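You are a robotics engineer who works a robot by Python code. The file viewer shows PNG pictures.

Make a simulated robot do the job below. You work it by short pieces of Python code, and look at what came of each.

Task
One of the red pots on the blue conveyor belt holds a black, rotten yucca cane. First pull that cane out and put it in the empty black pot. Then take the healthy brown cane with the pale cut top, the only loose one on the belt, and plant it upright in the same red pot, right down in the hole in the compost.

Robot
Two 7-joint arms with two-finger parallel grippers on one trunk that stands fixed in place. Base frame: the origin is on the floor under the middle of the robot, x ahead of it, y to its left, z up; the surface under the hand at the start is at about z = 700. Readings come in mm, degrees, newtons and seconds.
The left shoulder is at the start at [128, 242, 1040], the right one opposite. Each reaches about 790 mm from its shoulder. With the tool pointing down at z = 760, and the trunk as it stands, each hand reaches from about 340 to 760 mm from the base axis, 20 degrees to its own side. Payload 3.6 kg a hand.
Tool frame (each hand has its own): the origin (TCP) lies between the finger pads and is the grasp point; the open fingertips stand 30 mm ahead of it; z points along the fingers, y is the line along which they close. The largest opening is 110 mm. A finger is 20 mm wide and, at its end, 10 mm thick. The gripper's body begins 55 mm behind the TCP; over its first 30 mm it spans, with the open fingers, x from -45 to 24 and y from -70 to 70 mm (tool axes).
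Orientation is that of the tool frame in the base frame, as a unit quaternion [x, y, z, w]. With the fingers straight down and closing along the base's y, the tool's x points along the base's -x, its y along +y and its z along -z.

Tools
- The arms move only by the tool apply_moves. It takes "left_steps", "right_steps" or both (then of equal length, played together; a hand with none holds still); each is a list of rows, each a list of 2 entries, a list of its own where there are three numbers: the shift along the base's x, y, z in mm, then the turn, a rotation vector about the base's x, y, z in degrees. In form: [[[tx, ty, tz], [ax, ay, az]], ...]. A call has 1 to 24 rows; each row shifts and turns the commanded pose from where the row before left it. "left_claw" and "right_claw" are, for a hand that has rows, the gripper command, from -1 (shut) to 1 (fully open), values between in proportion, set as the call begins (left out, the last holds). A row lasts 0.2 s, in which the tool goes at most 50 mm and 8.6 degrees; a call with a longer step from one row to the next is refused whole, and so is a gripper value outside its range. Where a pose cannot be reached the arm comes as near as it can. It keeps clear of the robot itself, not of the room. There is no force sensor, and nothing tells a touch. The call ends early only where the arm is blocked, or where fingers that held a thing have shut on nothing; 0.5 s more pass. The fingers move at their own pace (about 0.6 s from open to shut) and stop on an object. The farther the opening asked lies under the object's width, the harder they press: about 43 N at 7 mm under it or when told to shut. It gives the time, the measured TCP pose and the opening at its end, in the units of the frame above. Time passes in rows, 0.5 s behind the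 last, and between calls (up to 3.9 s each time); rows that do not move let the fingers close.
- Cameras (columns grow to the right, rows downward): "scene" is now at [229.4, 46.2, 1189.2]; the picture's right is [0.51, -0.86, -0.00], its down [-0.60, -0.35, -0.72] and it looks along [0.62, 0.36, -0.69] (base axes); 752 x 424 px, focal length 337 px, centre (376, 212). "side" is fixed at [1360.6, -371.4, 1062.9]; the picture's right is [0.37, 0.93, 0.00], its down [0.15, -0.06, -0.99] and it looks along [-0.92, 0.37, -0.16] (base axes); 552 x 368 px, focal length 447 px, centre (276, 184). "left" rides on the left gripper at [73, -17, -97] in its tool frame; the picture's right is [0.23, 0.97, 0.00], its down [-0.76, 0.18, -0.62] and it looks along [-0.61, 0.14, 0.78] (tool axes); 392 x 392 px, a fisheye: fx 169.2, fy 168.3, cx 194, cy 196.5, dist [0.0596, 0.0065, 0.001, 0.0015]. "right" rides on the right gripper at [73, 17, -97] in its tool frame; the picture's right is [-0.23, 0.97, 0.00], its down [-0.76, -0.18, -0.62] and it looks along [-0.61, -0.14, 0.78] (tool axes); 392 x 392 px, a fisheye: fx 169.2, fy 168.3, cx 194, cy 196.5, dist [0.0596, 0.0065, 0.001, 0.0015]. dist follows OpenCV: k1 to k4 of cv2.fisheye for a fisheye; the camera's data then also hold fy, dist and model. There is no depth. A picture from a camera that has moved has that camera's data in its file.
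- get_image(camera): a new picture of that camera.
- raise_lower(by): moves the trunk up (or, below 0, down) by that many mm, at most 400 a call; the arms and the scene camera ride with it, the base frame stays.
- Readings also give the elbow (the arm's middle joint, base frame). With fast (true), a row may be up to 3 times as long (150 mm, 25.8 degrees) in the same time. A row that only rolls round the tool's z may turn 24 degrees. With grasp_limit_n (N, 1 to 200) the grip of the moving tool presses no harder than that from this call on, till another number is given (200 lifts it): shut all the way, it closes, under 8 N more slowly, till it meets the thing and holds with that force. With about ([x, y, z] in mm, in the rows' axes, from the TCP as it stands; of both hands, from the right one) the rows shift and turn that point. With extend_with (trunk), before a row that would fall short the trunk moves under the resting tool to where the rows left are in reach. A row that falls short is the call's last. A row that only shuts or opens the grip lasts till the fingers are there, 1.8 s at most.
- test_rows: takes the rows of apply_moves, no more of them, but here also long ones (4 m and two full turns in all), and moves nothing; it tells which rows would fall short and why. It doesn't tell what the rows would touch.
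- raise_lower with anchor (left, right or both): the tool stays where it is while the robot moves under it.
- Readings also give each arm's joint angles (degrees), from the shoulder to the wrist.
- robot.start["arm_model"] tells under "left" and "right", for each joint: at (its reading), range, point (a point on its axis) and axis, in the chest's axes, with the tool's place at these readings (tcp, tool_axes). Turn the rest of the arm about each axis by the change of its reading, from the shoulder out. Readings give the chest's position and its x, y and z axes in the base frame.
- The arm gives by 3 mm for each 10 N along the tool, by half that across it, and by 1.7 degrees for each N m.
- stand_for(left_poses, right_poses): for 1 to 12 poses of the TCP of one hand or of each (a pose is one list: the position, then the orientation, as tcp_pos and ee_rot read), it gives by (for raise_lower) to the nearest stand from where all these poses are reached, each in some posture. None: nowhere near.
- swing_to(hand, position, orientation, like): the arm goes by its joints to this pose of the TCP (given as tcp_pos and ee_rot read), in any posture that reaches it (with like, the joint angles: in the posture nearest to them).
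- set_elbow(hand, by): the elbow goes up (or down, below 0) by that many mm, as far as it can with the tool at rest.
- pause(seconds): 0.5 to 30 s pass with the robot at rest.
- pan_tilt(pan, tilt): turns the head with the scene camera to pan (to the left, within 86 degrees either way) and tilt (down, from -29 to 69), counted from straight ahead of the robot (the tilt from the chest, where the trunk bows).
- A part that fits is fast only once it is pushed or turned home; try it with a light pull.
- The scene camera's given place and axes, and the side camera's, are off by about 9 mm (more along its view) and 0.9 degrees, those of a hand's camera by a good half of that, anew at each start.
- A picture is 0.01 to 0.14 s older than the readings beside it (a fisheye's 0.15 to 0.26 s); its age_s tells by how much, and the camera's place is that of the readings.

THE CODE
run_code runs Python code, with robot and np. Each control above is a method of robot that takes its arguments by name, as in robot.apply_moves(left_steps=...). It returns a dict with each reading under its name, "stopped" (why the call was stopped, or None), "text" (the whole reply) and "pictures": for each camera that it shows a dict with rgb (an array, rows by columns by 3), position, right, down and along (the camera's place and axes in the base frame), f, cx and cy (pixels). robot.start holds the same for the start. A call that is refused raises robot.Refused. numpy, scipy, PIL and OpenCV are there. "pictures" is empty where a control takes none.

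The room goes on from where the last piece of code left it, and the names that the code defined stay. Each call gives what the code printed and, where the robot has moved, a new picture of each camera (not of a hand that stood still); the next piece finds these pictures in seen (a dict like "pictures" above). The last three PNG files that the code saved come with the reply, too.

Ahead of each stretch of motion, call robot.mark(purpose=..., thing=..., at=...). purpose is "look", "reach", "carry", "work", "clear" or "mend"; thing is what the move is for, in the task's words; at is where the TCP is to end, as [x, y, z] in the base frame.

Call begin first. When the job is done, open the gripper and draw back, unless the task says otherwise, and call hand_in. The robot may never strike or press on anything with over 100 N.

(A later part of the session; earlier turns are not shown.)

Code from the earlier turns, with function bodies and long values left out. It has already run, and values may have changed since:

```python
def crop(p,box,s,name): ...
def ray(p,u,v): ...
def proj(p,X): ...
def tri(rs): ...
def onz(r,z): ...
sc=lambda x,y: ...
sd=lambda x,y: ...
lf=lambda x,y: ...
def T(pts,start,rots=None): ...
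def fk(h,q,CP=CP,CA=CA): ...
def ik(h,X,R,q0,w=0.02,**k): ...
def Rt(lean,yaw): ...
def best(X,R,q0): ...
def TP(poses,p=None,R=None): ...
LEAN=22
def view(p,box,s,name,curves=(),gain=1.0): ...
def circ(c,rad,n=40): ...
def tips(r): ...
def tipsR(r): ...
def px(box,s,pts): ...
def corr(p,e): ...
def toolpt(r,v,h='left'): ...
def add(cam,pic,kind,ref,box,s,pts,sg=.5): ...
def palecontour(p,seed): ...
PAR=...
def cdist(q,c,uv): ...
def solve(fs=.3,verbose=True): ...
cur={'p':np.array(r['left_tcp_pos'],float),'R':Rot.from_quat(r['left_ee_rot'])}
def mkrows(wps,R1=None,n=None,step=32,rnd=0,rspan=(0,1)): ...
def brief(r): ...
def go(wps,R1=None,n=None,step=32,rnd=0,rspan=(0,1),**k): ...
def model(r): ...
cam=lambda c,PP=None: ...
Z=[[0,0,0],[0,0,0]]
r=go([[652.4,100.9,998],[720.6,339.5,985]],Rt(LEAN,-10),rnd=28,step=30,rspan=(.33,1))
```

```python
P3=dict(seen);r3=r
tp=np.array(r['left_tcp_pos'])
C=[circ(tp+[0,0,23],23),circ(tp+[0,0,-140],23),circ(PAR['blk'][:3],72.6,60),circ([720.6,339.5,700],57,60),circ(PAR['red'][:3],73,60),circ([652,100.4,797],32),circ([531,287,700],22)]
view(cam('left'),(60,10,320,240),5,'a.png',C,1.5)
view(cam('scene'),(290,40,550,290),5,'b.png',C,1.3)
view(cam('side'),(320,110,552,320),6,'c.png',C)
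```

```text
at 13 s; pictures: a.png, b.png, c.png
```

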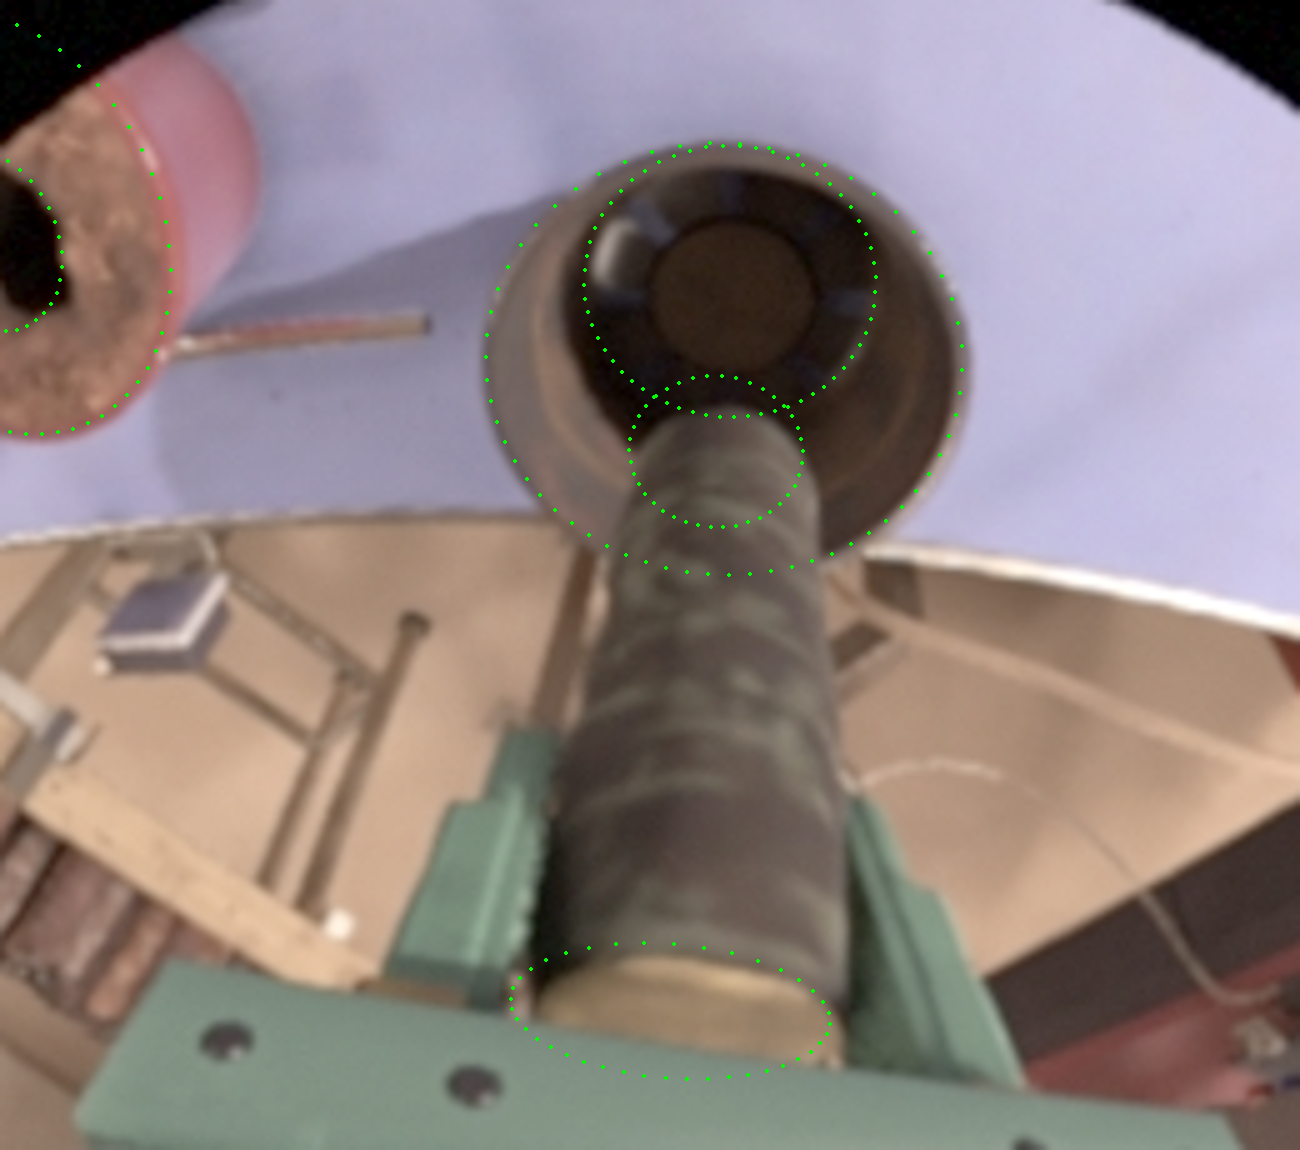

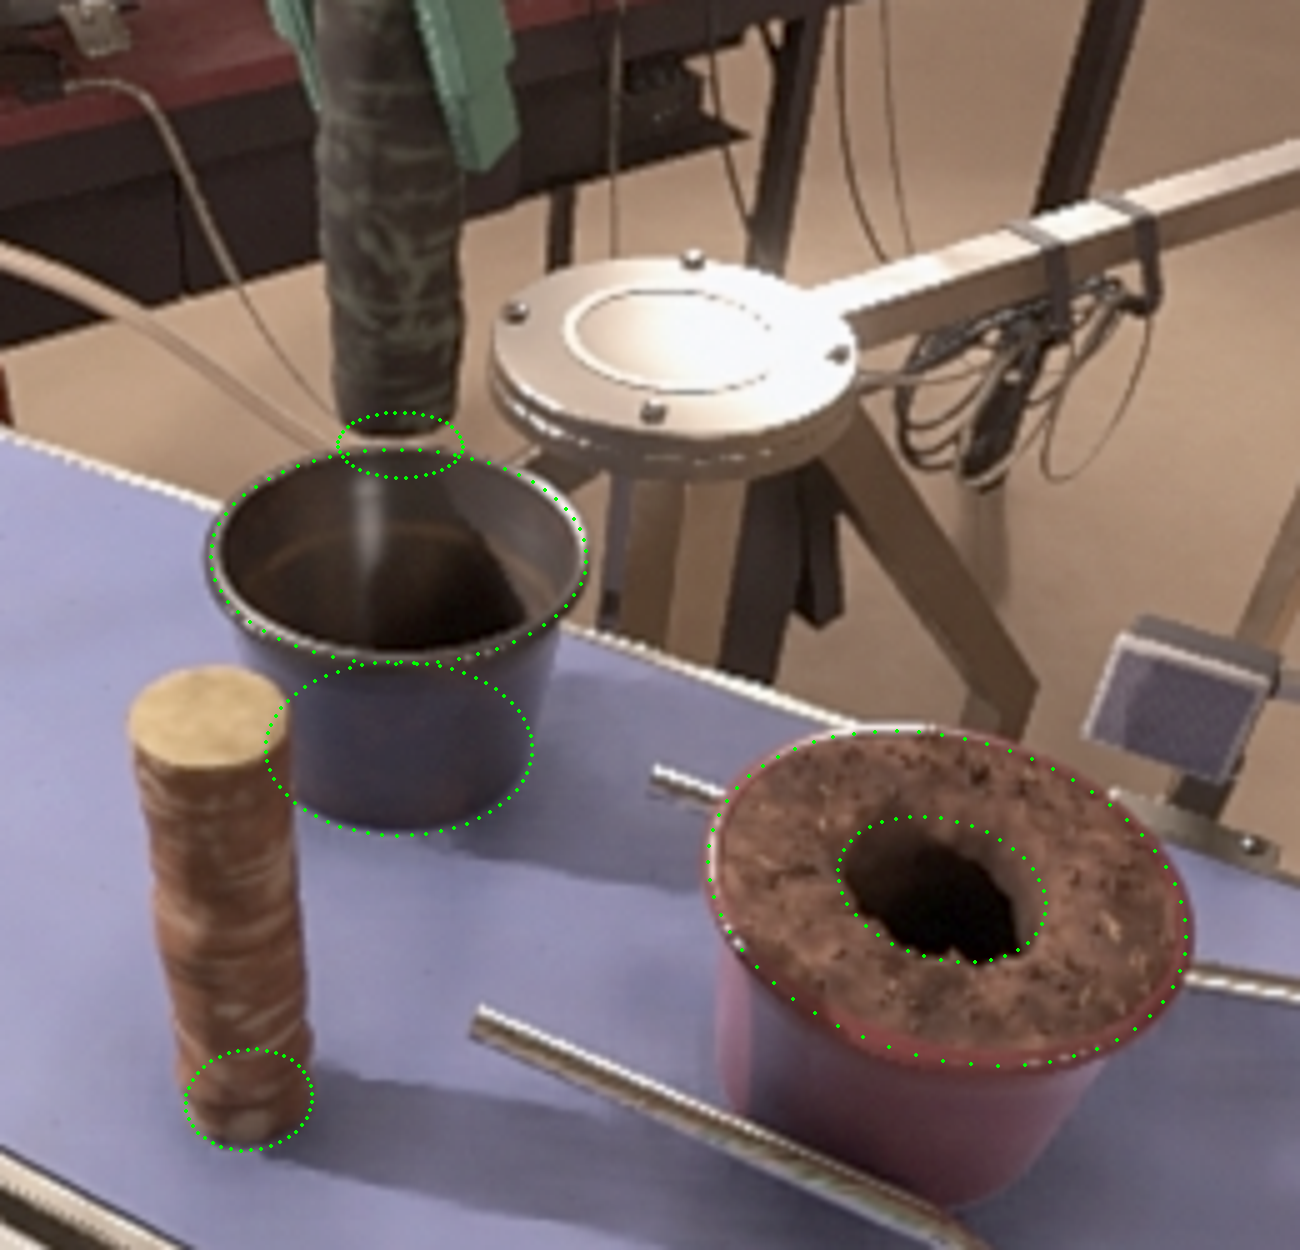

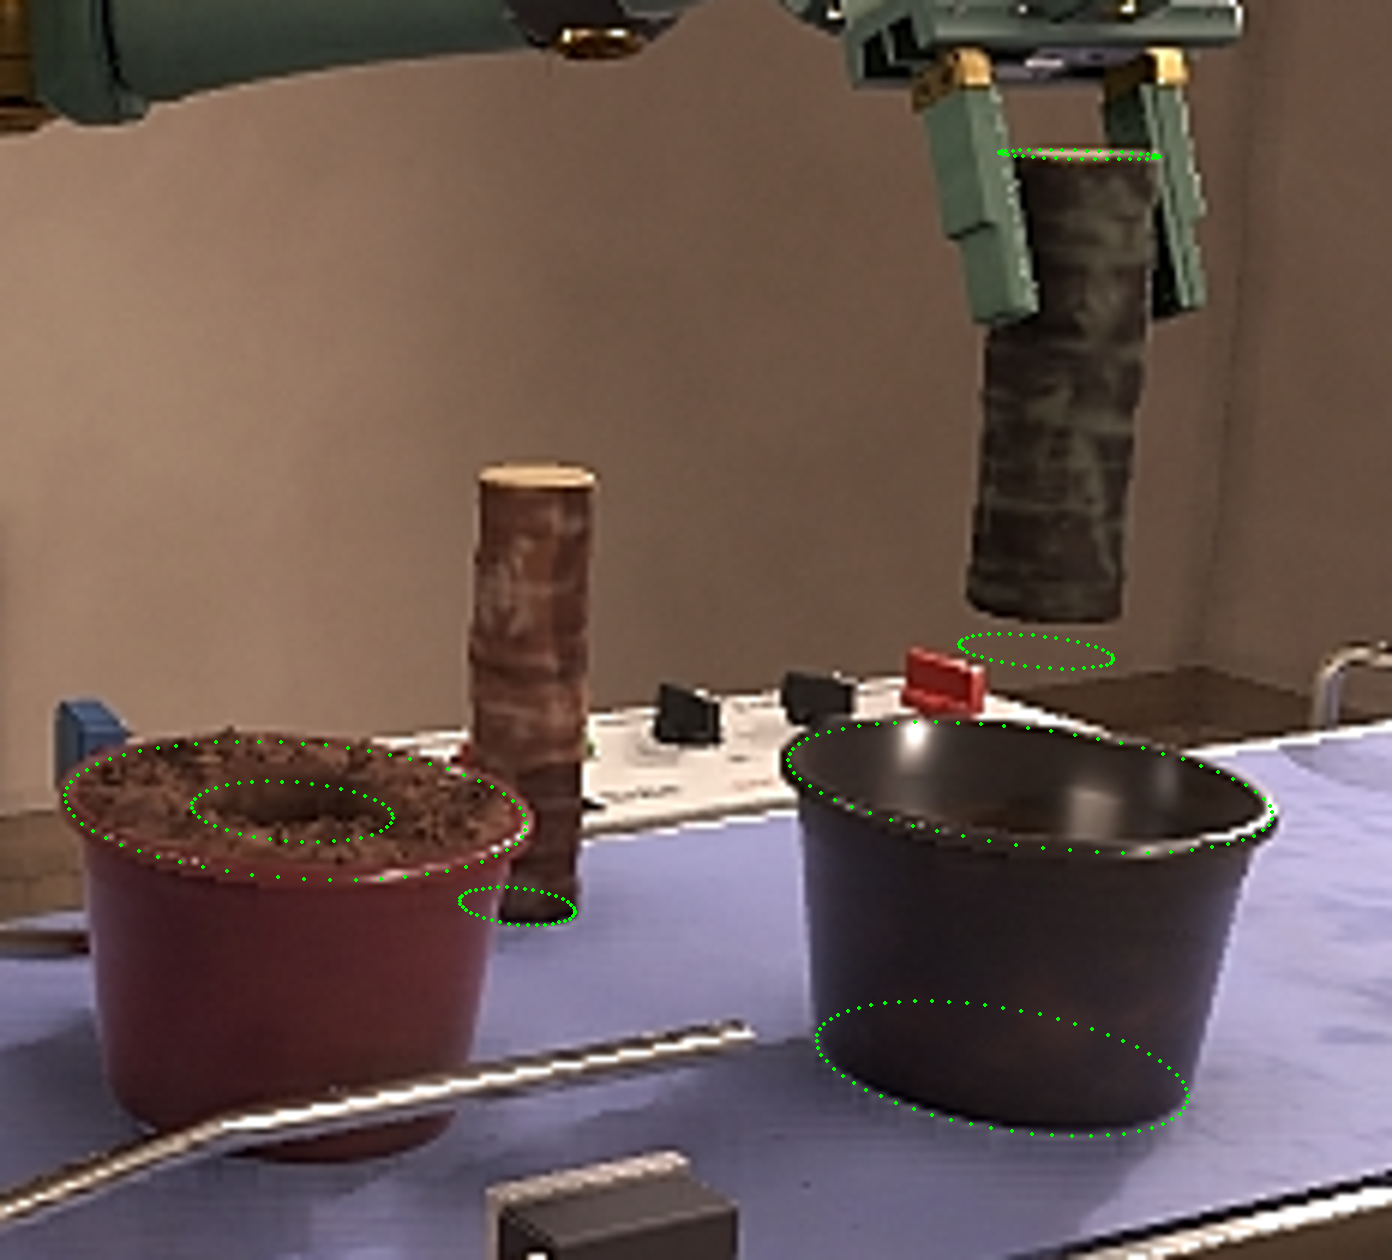

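```python
for z in (700,704,708,712,716): print(z,(proj(cam('left'),[720.6,339.5,z])+.5-[60,10])*5)
robot.mark(purpose='carry',thing='black rotten yucca cane into the empty black pot',at=[720.3,338.5,829])
rows=mkrows([[720.3,338.5,838]],n=7)+[[[0,0,-5],[0,0,0]],[[0,0,-4],[0,0,0]]]
r=robot.apply_moves(left_steps=rows);brief(r);cur['p']=np.array([720.3,338.5,829])
```

```text
700 [[729.24846143 290.6231043 ]]
704 [[729.008245   293.58827544]]
708 [[728.76324353 296.61216896]]
712 [[728.51331652 299.69649858]]
716 [[728.25831807 302.84304313]]
{'stopped': None, 'clock': 15.1, 'left_tcp_pos': [720.4, 339.2, 830.8], 'left_ee_rot': [0.085, 0.978, -0.016, 0.191], 'left_width': 49.6, 'left_joint angles': [98.5, 43.2, -79.4, 66.2, 101.0, -82.6, 36.9], 'left_elbow': [372.6, 433.8, 1006.7]}
at 15 s; pictures: scene, left, side
```

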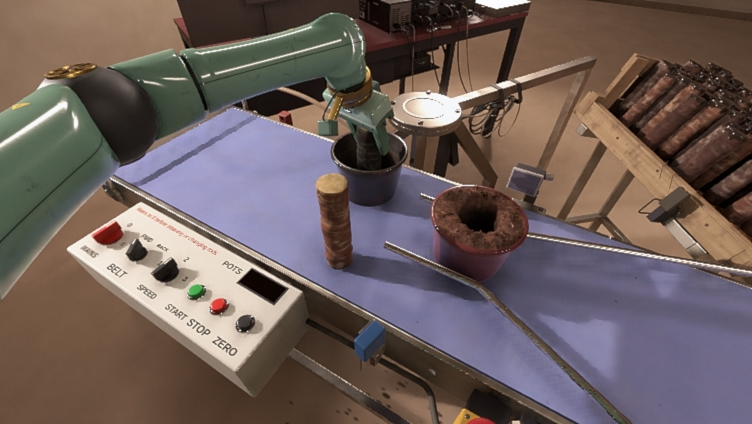

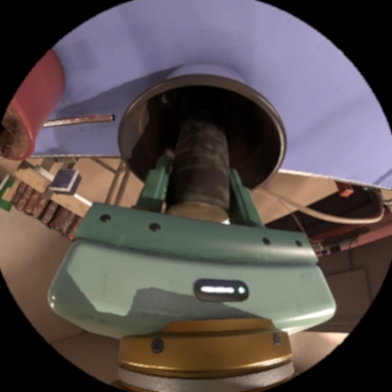

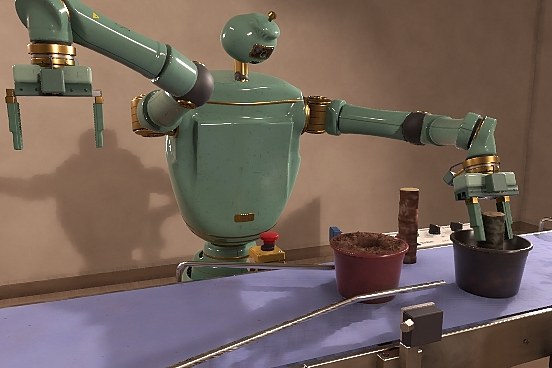

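```python
robot.mark(purpose='clear',thing='black rotten yucca cane',at=[712,340,942])
r=robot.apply_moves(left_steps=[Z],left_claw=0.55);brief(r)
assert r['left_width']>75
robot.mark(purpose='reach',thing='healthy brown cane',at=[530.7,287.4,848])
r=go([[712,340,942],[530.7,287.4,942],[530.7,287.4,848]],Rt(LEAN,-20),rnd=40,step=32,rspan=(.25,.8))
```

```text
{'stopped': None, 'clock': 15.8, 'left_tcp_pos': [719.6, 338.1, 827.7], 'left_ee_rot': [0.085, 0.978, -0.016, 0.191], 'left_width': 85.8, 'left_joint angles': [98.3, 43.2, -79.5, 66.4, 100.8, -82.5, 37.0], 'left_elbow': [370.5, 432.9, 1001.1]}
{'stopped': None, 'clock': 19.0, 'left_tcp_pos': [530.9, 286.9, 849.9], 'left_ee_rot': [0.171, 0.967, -0.033, 0.187], 'left_width': 85.8, 'left_joint angles': [97.7, 68.9, -81.5, 121.7, 99.7, -86.6, 59.5], 'left_elbow': [264.9, 522.2, 1021.5]}
at 19 s; pictures: scene, left, side
```

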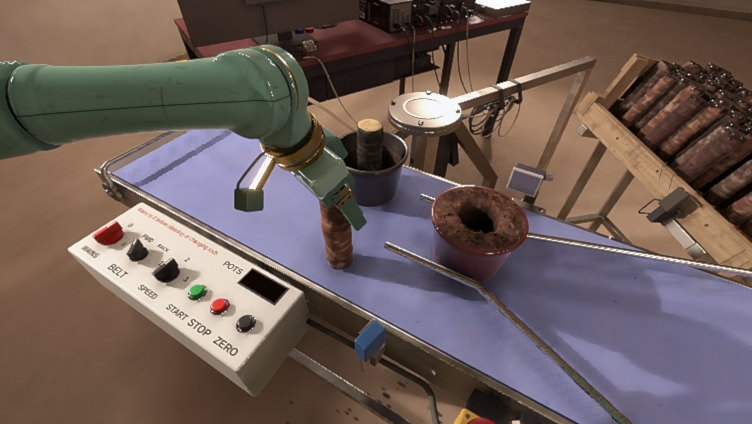

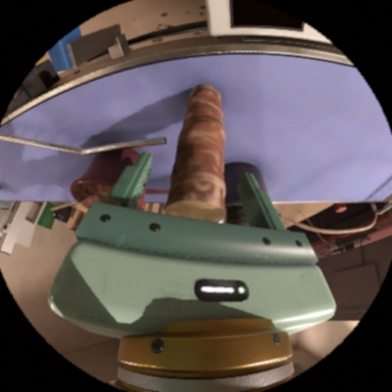

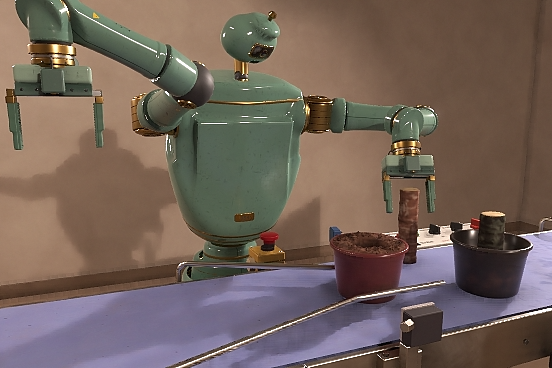

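```python
P4=dict(seen);r4=r
C=[circ(PAR['btop'][:3],21.5),circ([531,287.4,700],22),circ(PAR['blk'][:3],72.6,60),circ(PAR['red'][:3],73,60),tips(r)]
view(cam('left'),(60,40,320,250),5,'a.png',C,1.2)
view(cam('side'),(320,140,552,320),6,'c.png',C)
```

```text
at 19 s; pictures: a.png, c.png
```

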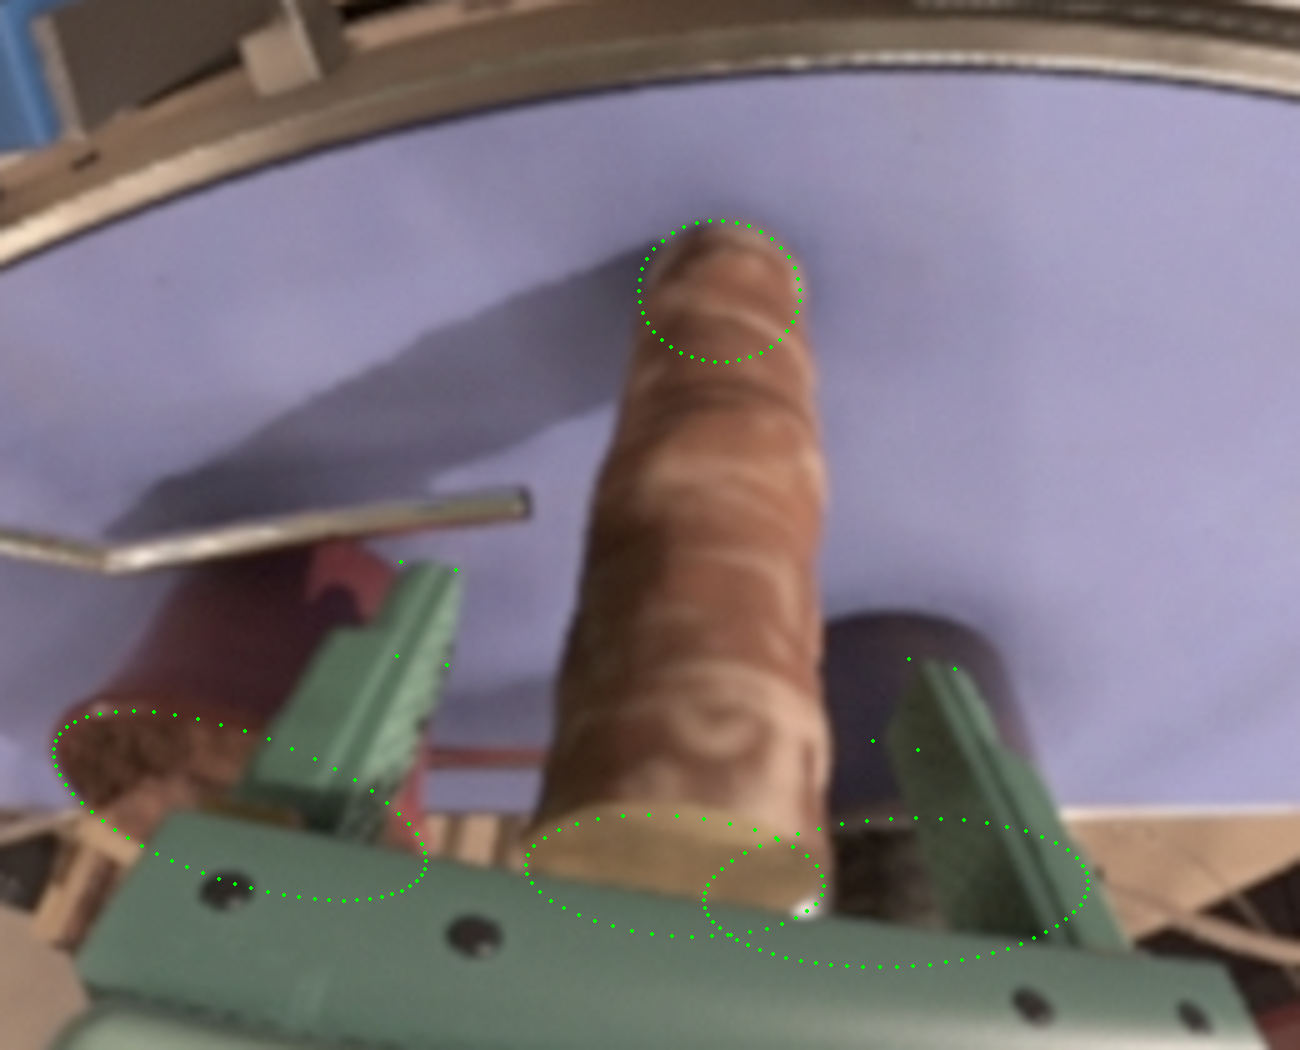

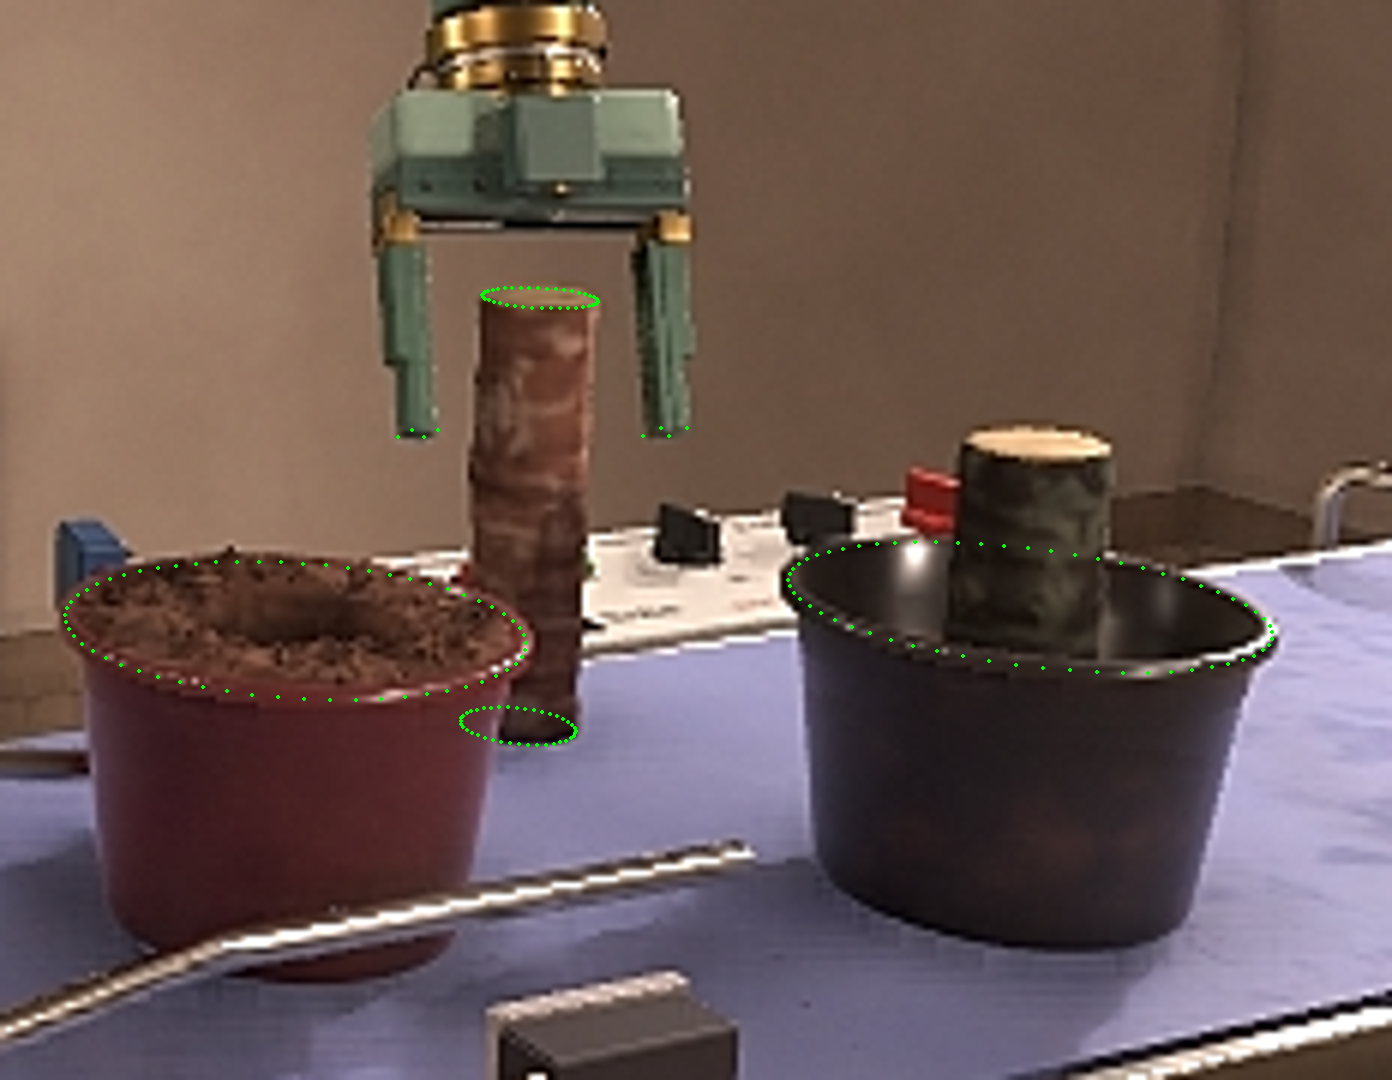

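```python
r=robot.apply_moves(left_steps=[Z],left_claw=-1,grasp_limit_n=32);brief(r);rg4=r
assert 35<r['left_width']<55
robot.mark(purpose='carry',thing='healthy brown cane to the hole in the red pot',at=[652,100.4,875])
r=go([[534,282,990],[651.7,100.4,990],[651.7,100.4,964]],rnd=[60,13],step=30)
```

```text
{'stopped': None, 'clock': 21.0, 'left_tcp_pos': [531.2, 287.4, 848.5], 'left_ee_rot': [0.171, 0.967, -0.033, 0.187], 'left_width': 47.4, 'left_joint angles': [97.7, 68.7, -81.5, 121.5, 99.9, -86.7, 59.4], 'left_elbow': [268.6, 523.2, 1018.8]}
{'stopped': None, 'clock': 24.3, 'left_tcp_pos': [652.9, 102.7, 962.6], 'left_ee_rot': [0.171, 0.967, -0.033, 0.187], 'left_width': 47.4, 'left_joint angles': [115.2, 26.4, -82.7, 84.8, 113.5, -101.3, 70.2], 'left_elbow': [419.0, 352.8, 1083.2]}
at 24 s; pictures: scene, left, side
```

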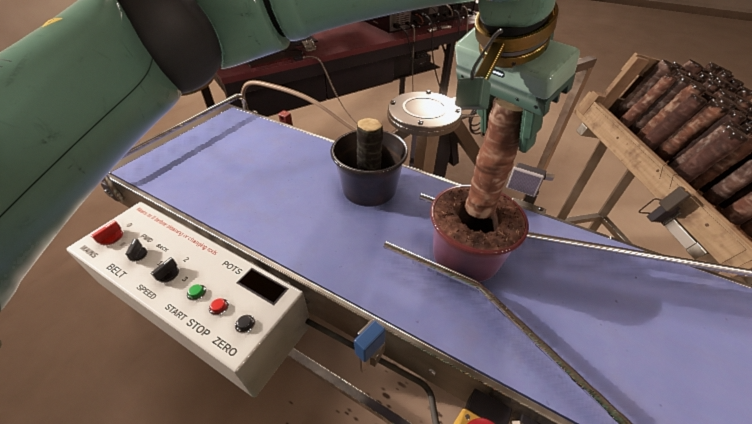

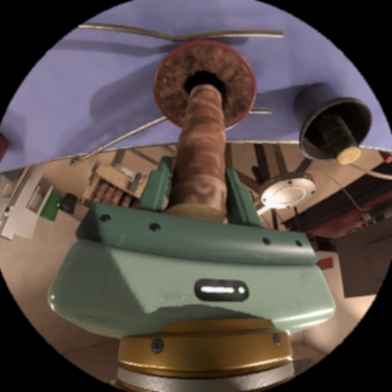

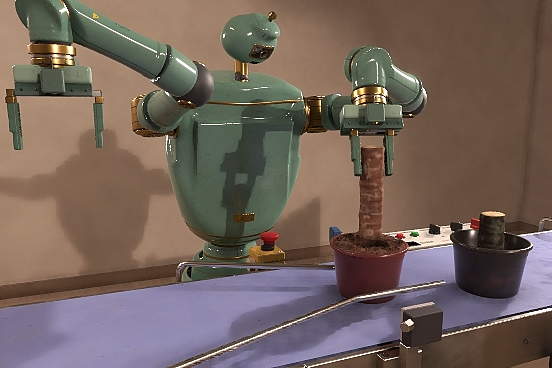

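```python
P5=dict(seen);r5=r
tp=np.array(r['left_tcp_pos']);dz=rg4['left_tcp_pos'][2]-700.5
C=[circ(tp+[0,0,-dz],21.5),circ(PAR['red'][:3],73,60),circ([652,100.4,797],32)]
view(cam('left'),(130,30,280,230),6,'a.png',C,1.3)
view(cam('scene'),(420,100,560,290),6,'b.png',C,1.3)
view(cam('side'),(320,130,440,310),6,'c.png',C)
```

```text
at 24 s; pictures: a.png, b.png, c.png
```

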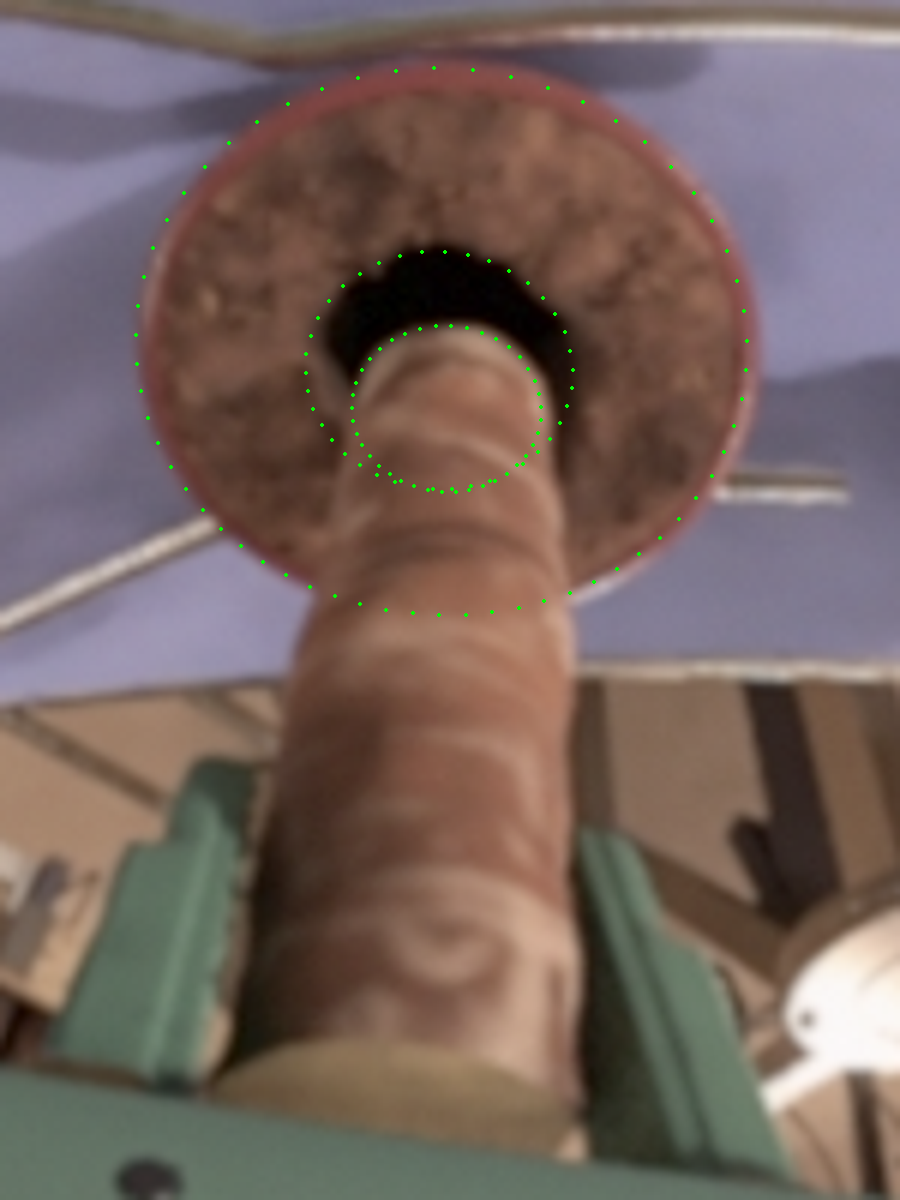

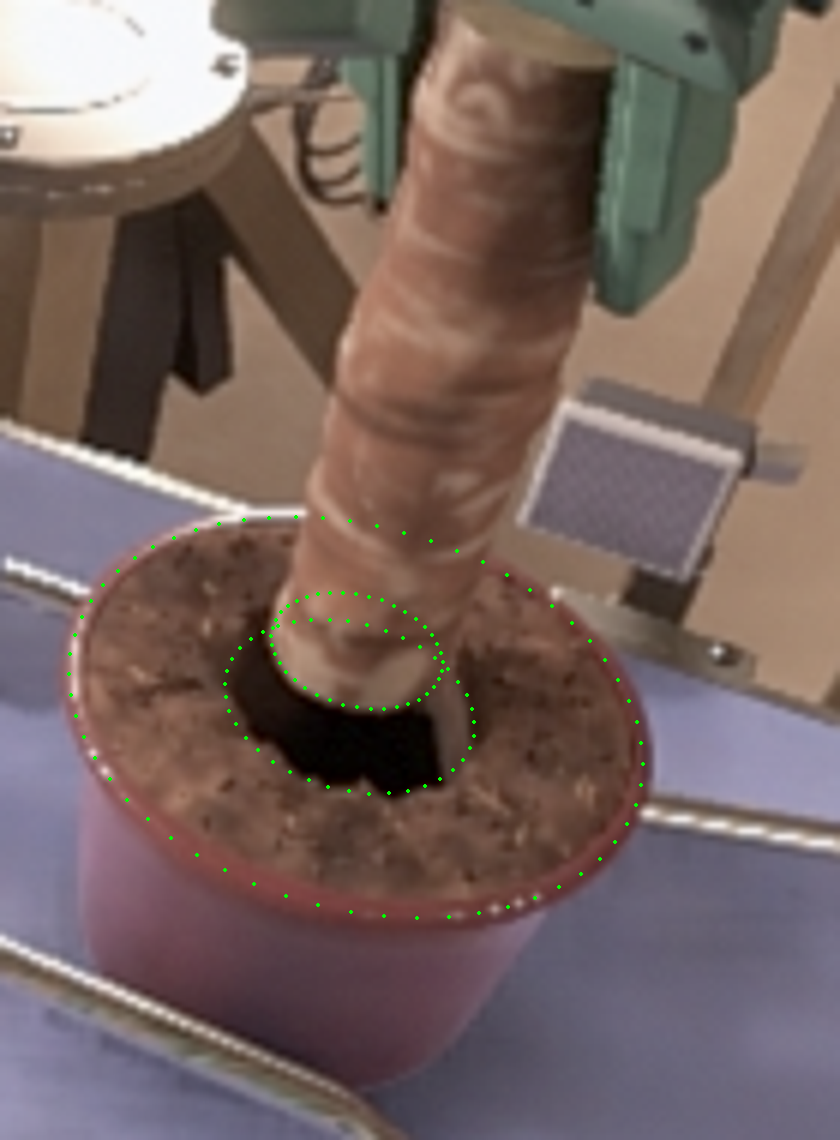

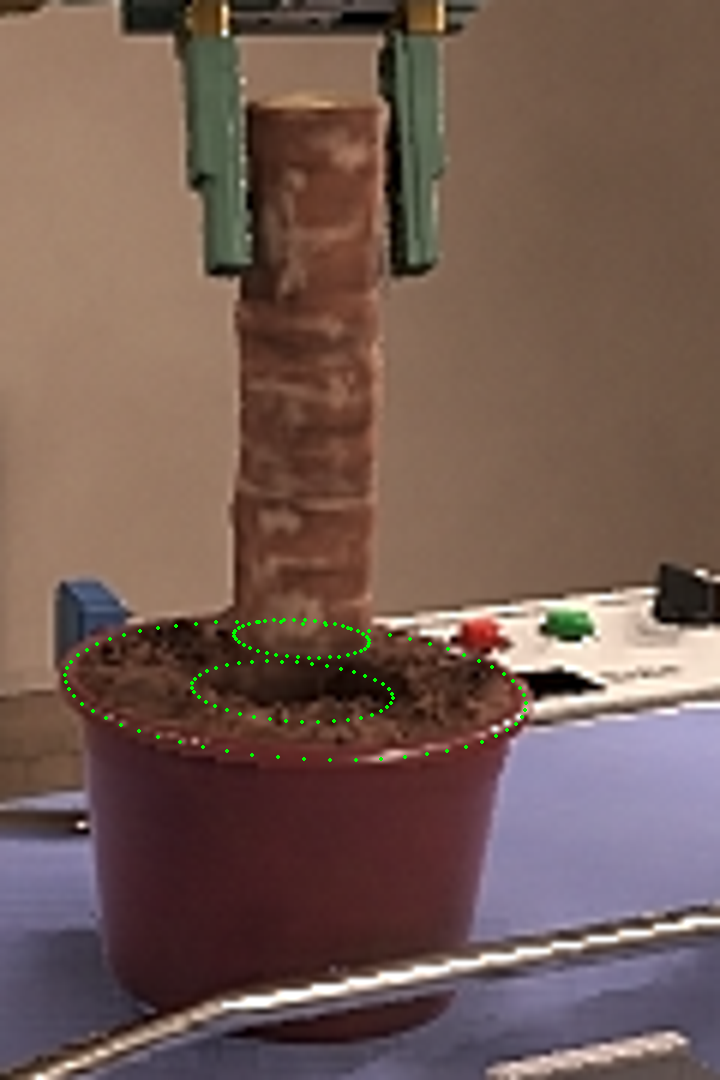

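```python
robot.mark(purpose='carry',thing='healthy brown cane down into the hole in the compost',at=[651.2,99.2,871.5])
o=[0,0,0]
rows=[[[-.5,-1.2,-6],o]]+[[[0,0,-d],o] for d in (12,17,18,17,13,8,4.5,3)]
r=robot.apply_moves(left_steps=rows);brief(r);cur['p']=np.array([651.2,99.2,871.5])
```

```text
{'stopped': None, 'clock': 26.2, 'left_tcp_pos': [651.9, 98.4, 874.4], 'left_ee_rot': [0.17, 0.966, -0.032, 0.19], 'left_width': 47.4, 'left_joint angles': [105.2, 27.4, -84.6, 88.2, 100.6, -92.4, 69.2], 'left_elbow': [417.2, 361.0, 1029.4]}
at 26 s; pictures: scene, left, side
```

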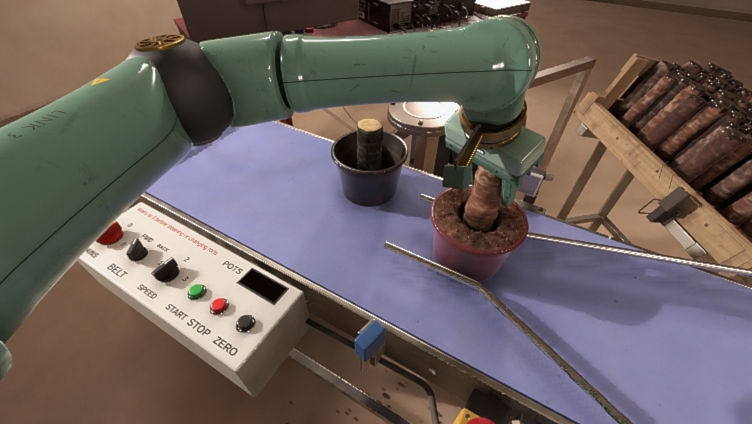

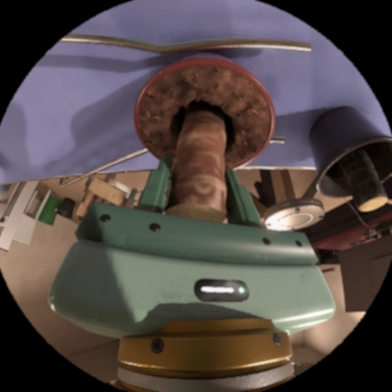

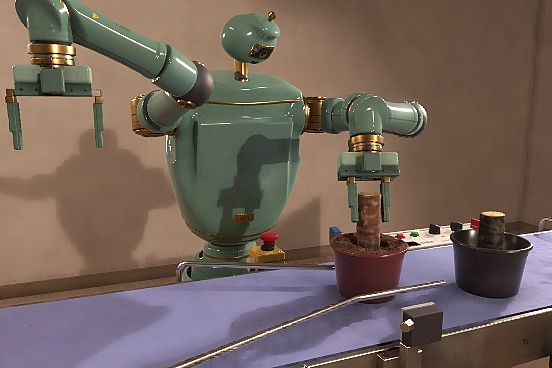

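```python
robot.mark(purpose='clear',thing='healthy brown cane',at=[600,120,1020])
r=robot.apply_moves(left_steps=[Z],left_claw=1);brief(r)
assert r['left_width']>90
r=go([[600,120,1020]])
```

```text
{'stopped': None, 'clock': 27.1, 'left_tcp_pos': [652.2, 99.8, 864.1], 'left_ee_rot': [0.171, 0.967, -0.032, 0.189], 'left_width': 109.4, 'left_joint angles': [104.4, 27.4, -84.9, 88.3, 99.7, -91.8, 69.1], 'left_elbow': [418.3, 360.6, 1021.9]}
{'stopped': None, 'clock': 28.8, 'left_tcp_pos': [600.2, 121.6, 1013.6], 'left_ee_rot': [0.171, 0.966, -0.032, 0.189], 'left_width': 109.4, 'left_joint angles': [122.7, 33.4, -82.7, 96.8, 122.7, -106.7, 78.3], 'left_elbow': [395.2, 388.4, 1112.1]}
at 29 s; pictures: scene, left, side
```

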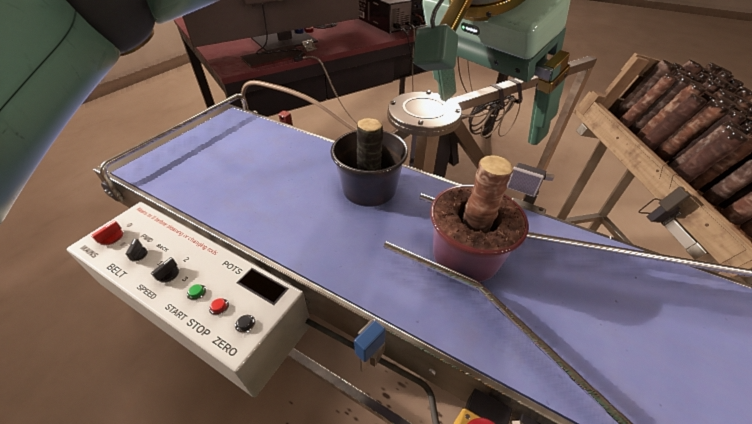

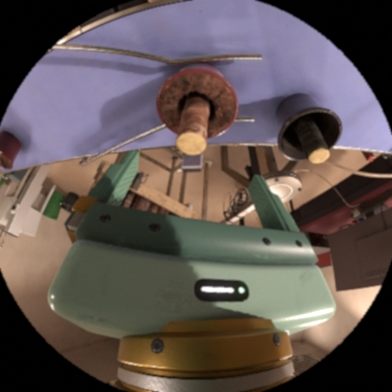

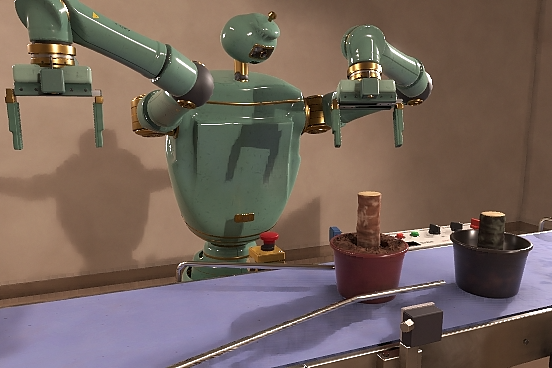

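```python
PF={c:robot.get_image(camera=c)['pictures'][c] for c in ('scene','side','left')}
C=[circ([652,100.4,899],21.5),circ(PAR['red'][:3],73,60),circ(PAR['blk'][:3],72.6,60),circ([720.6,339.5,853],21.5)]
view(cam('left',PF),(130,30,370,210),5,'a.png',C,1.2)
view(cam('scene',PF),(300,100,560,290),5,'b.png',C,1.2)
view(cam('side',PF),(320,130,552,310),5,'c.png',C)
```

```text
at 29 s; pictures: a.png, b.png, c.png
```

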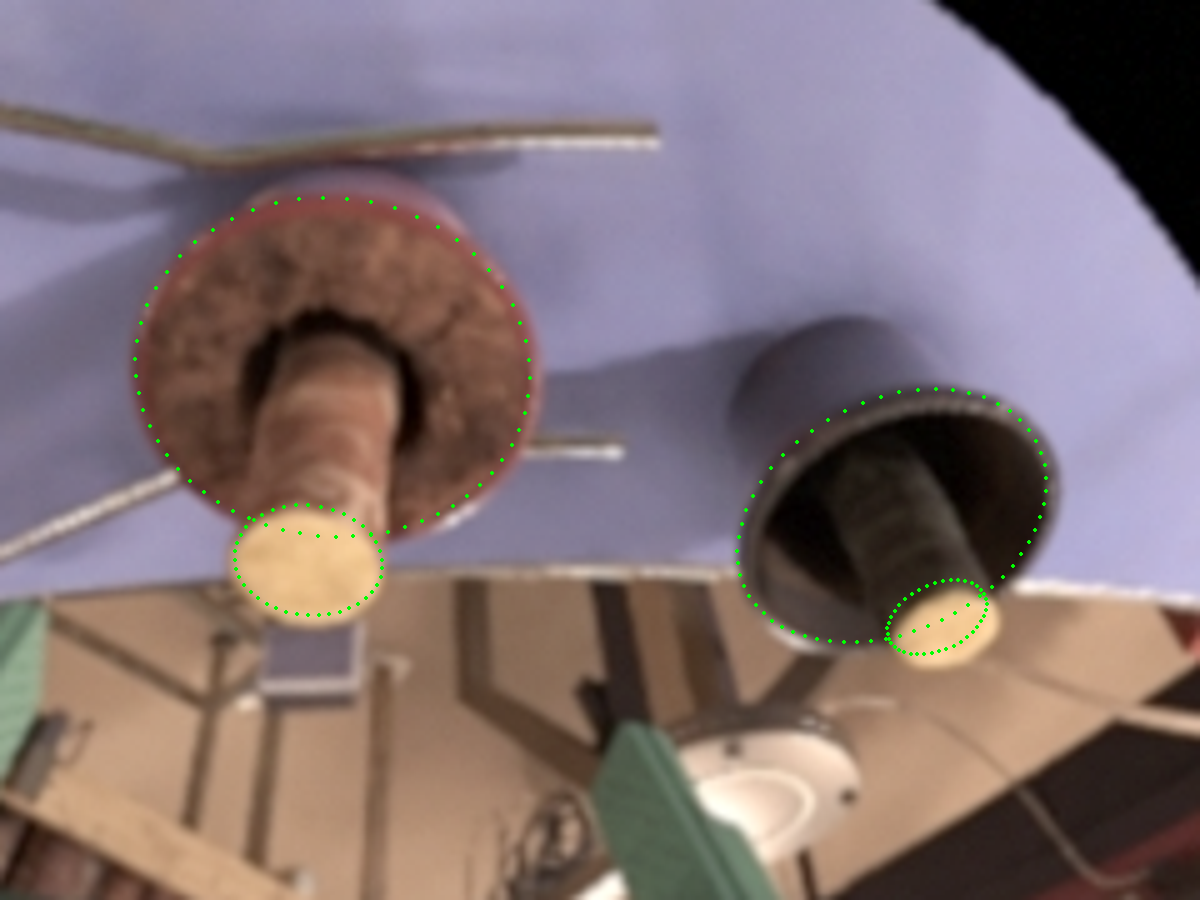

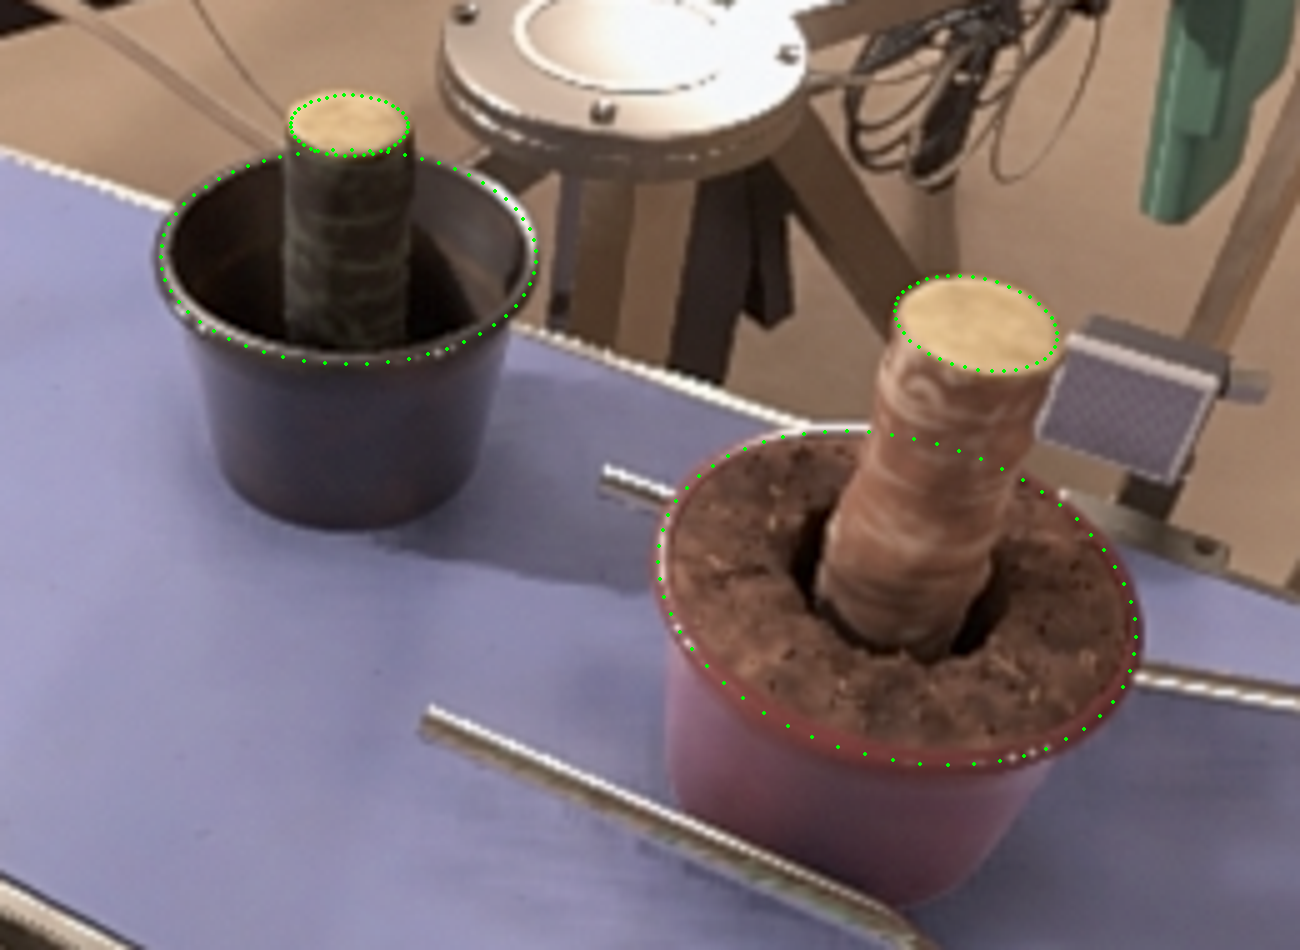

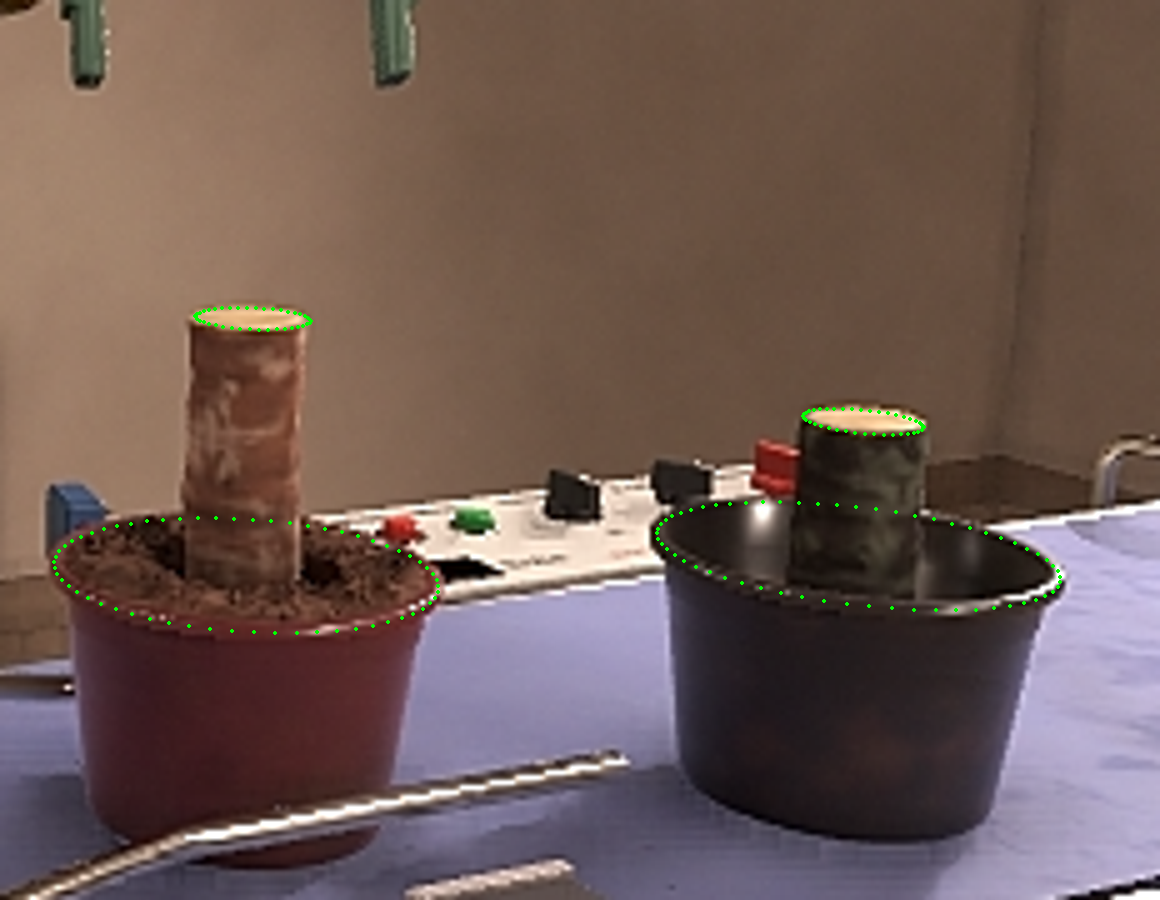

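Request:
hand_in()

```text
Handed in.
```

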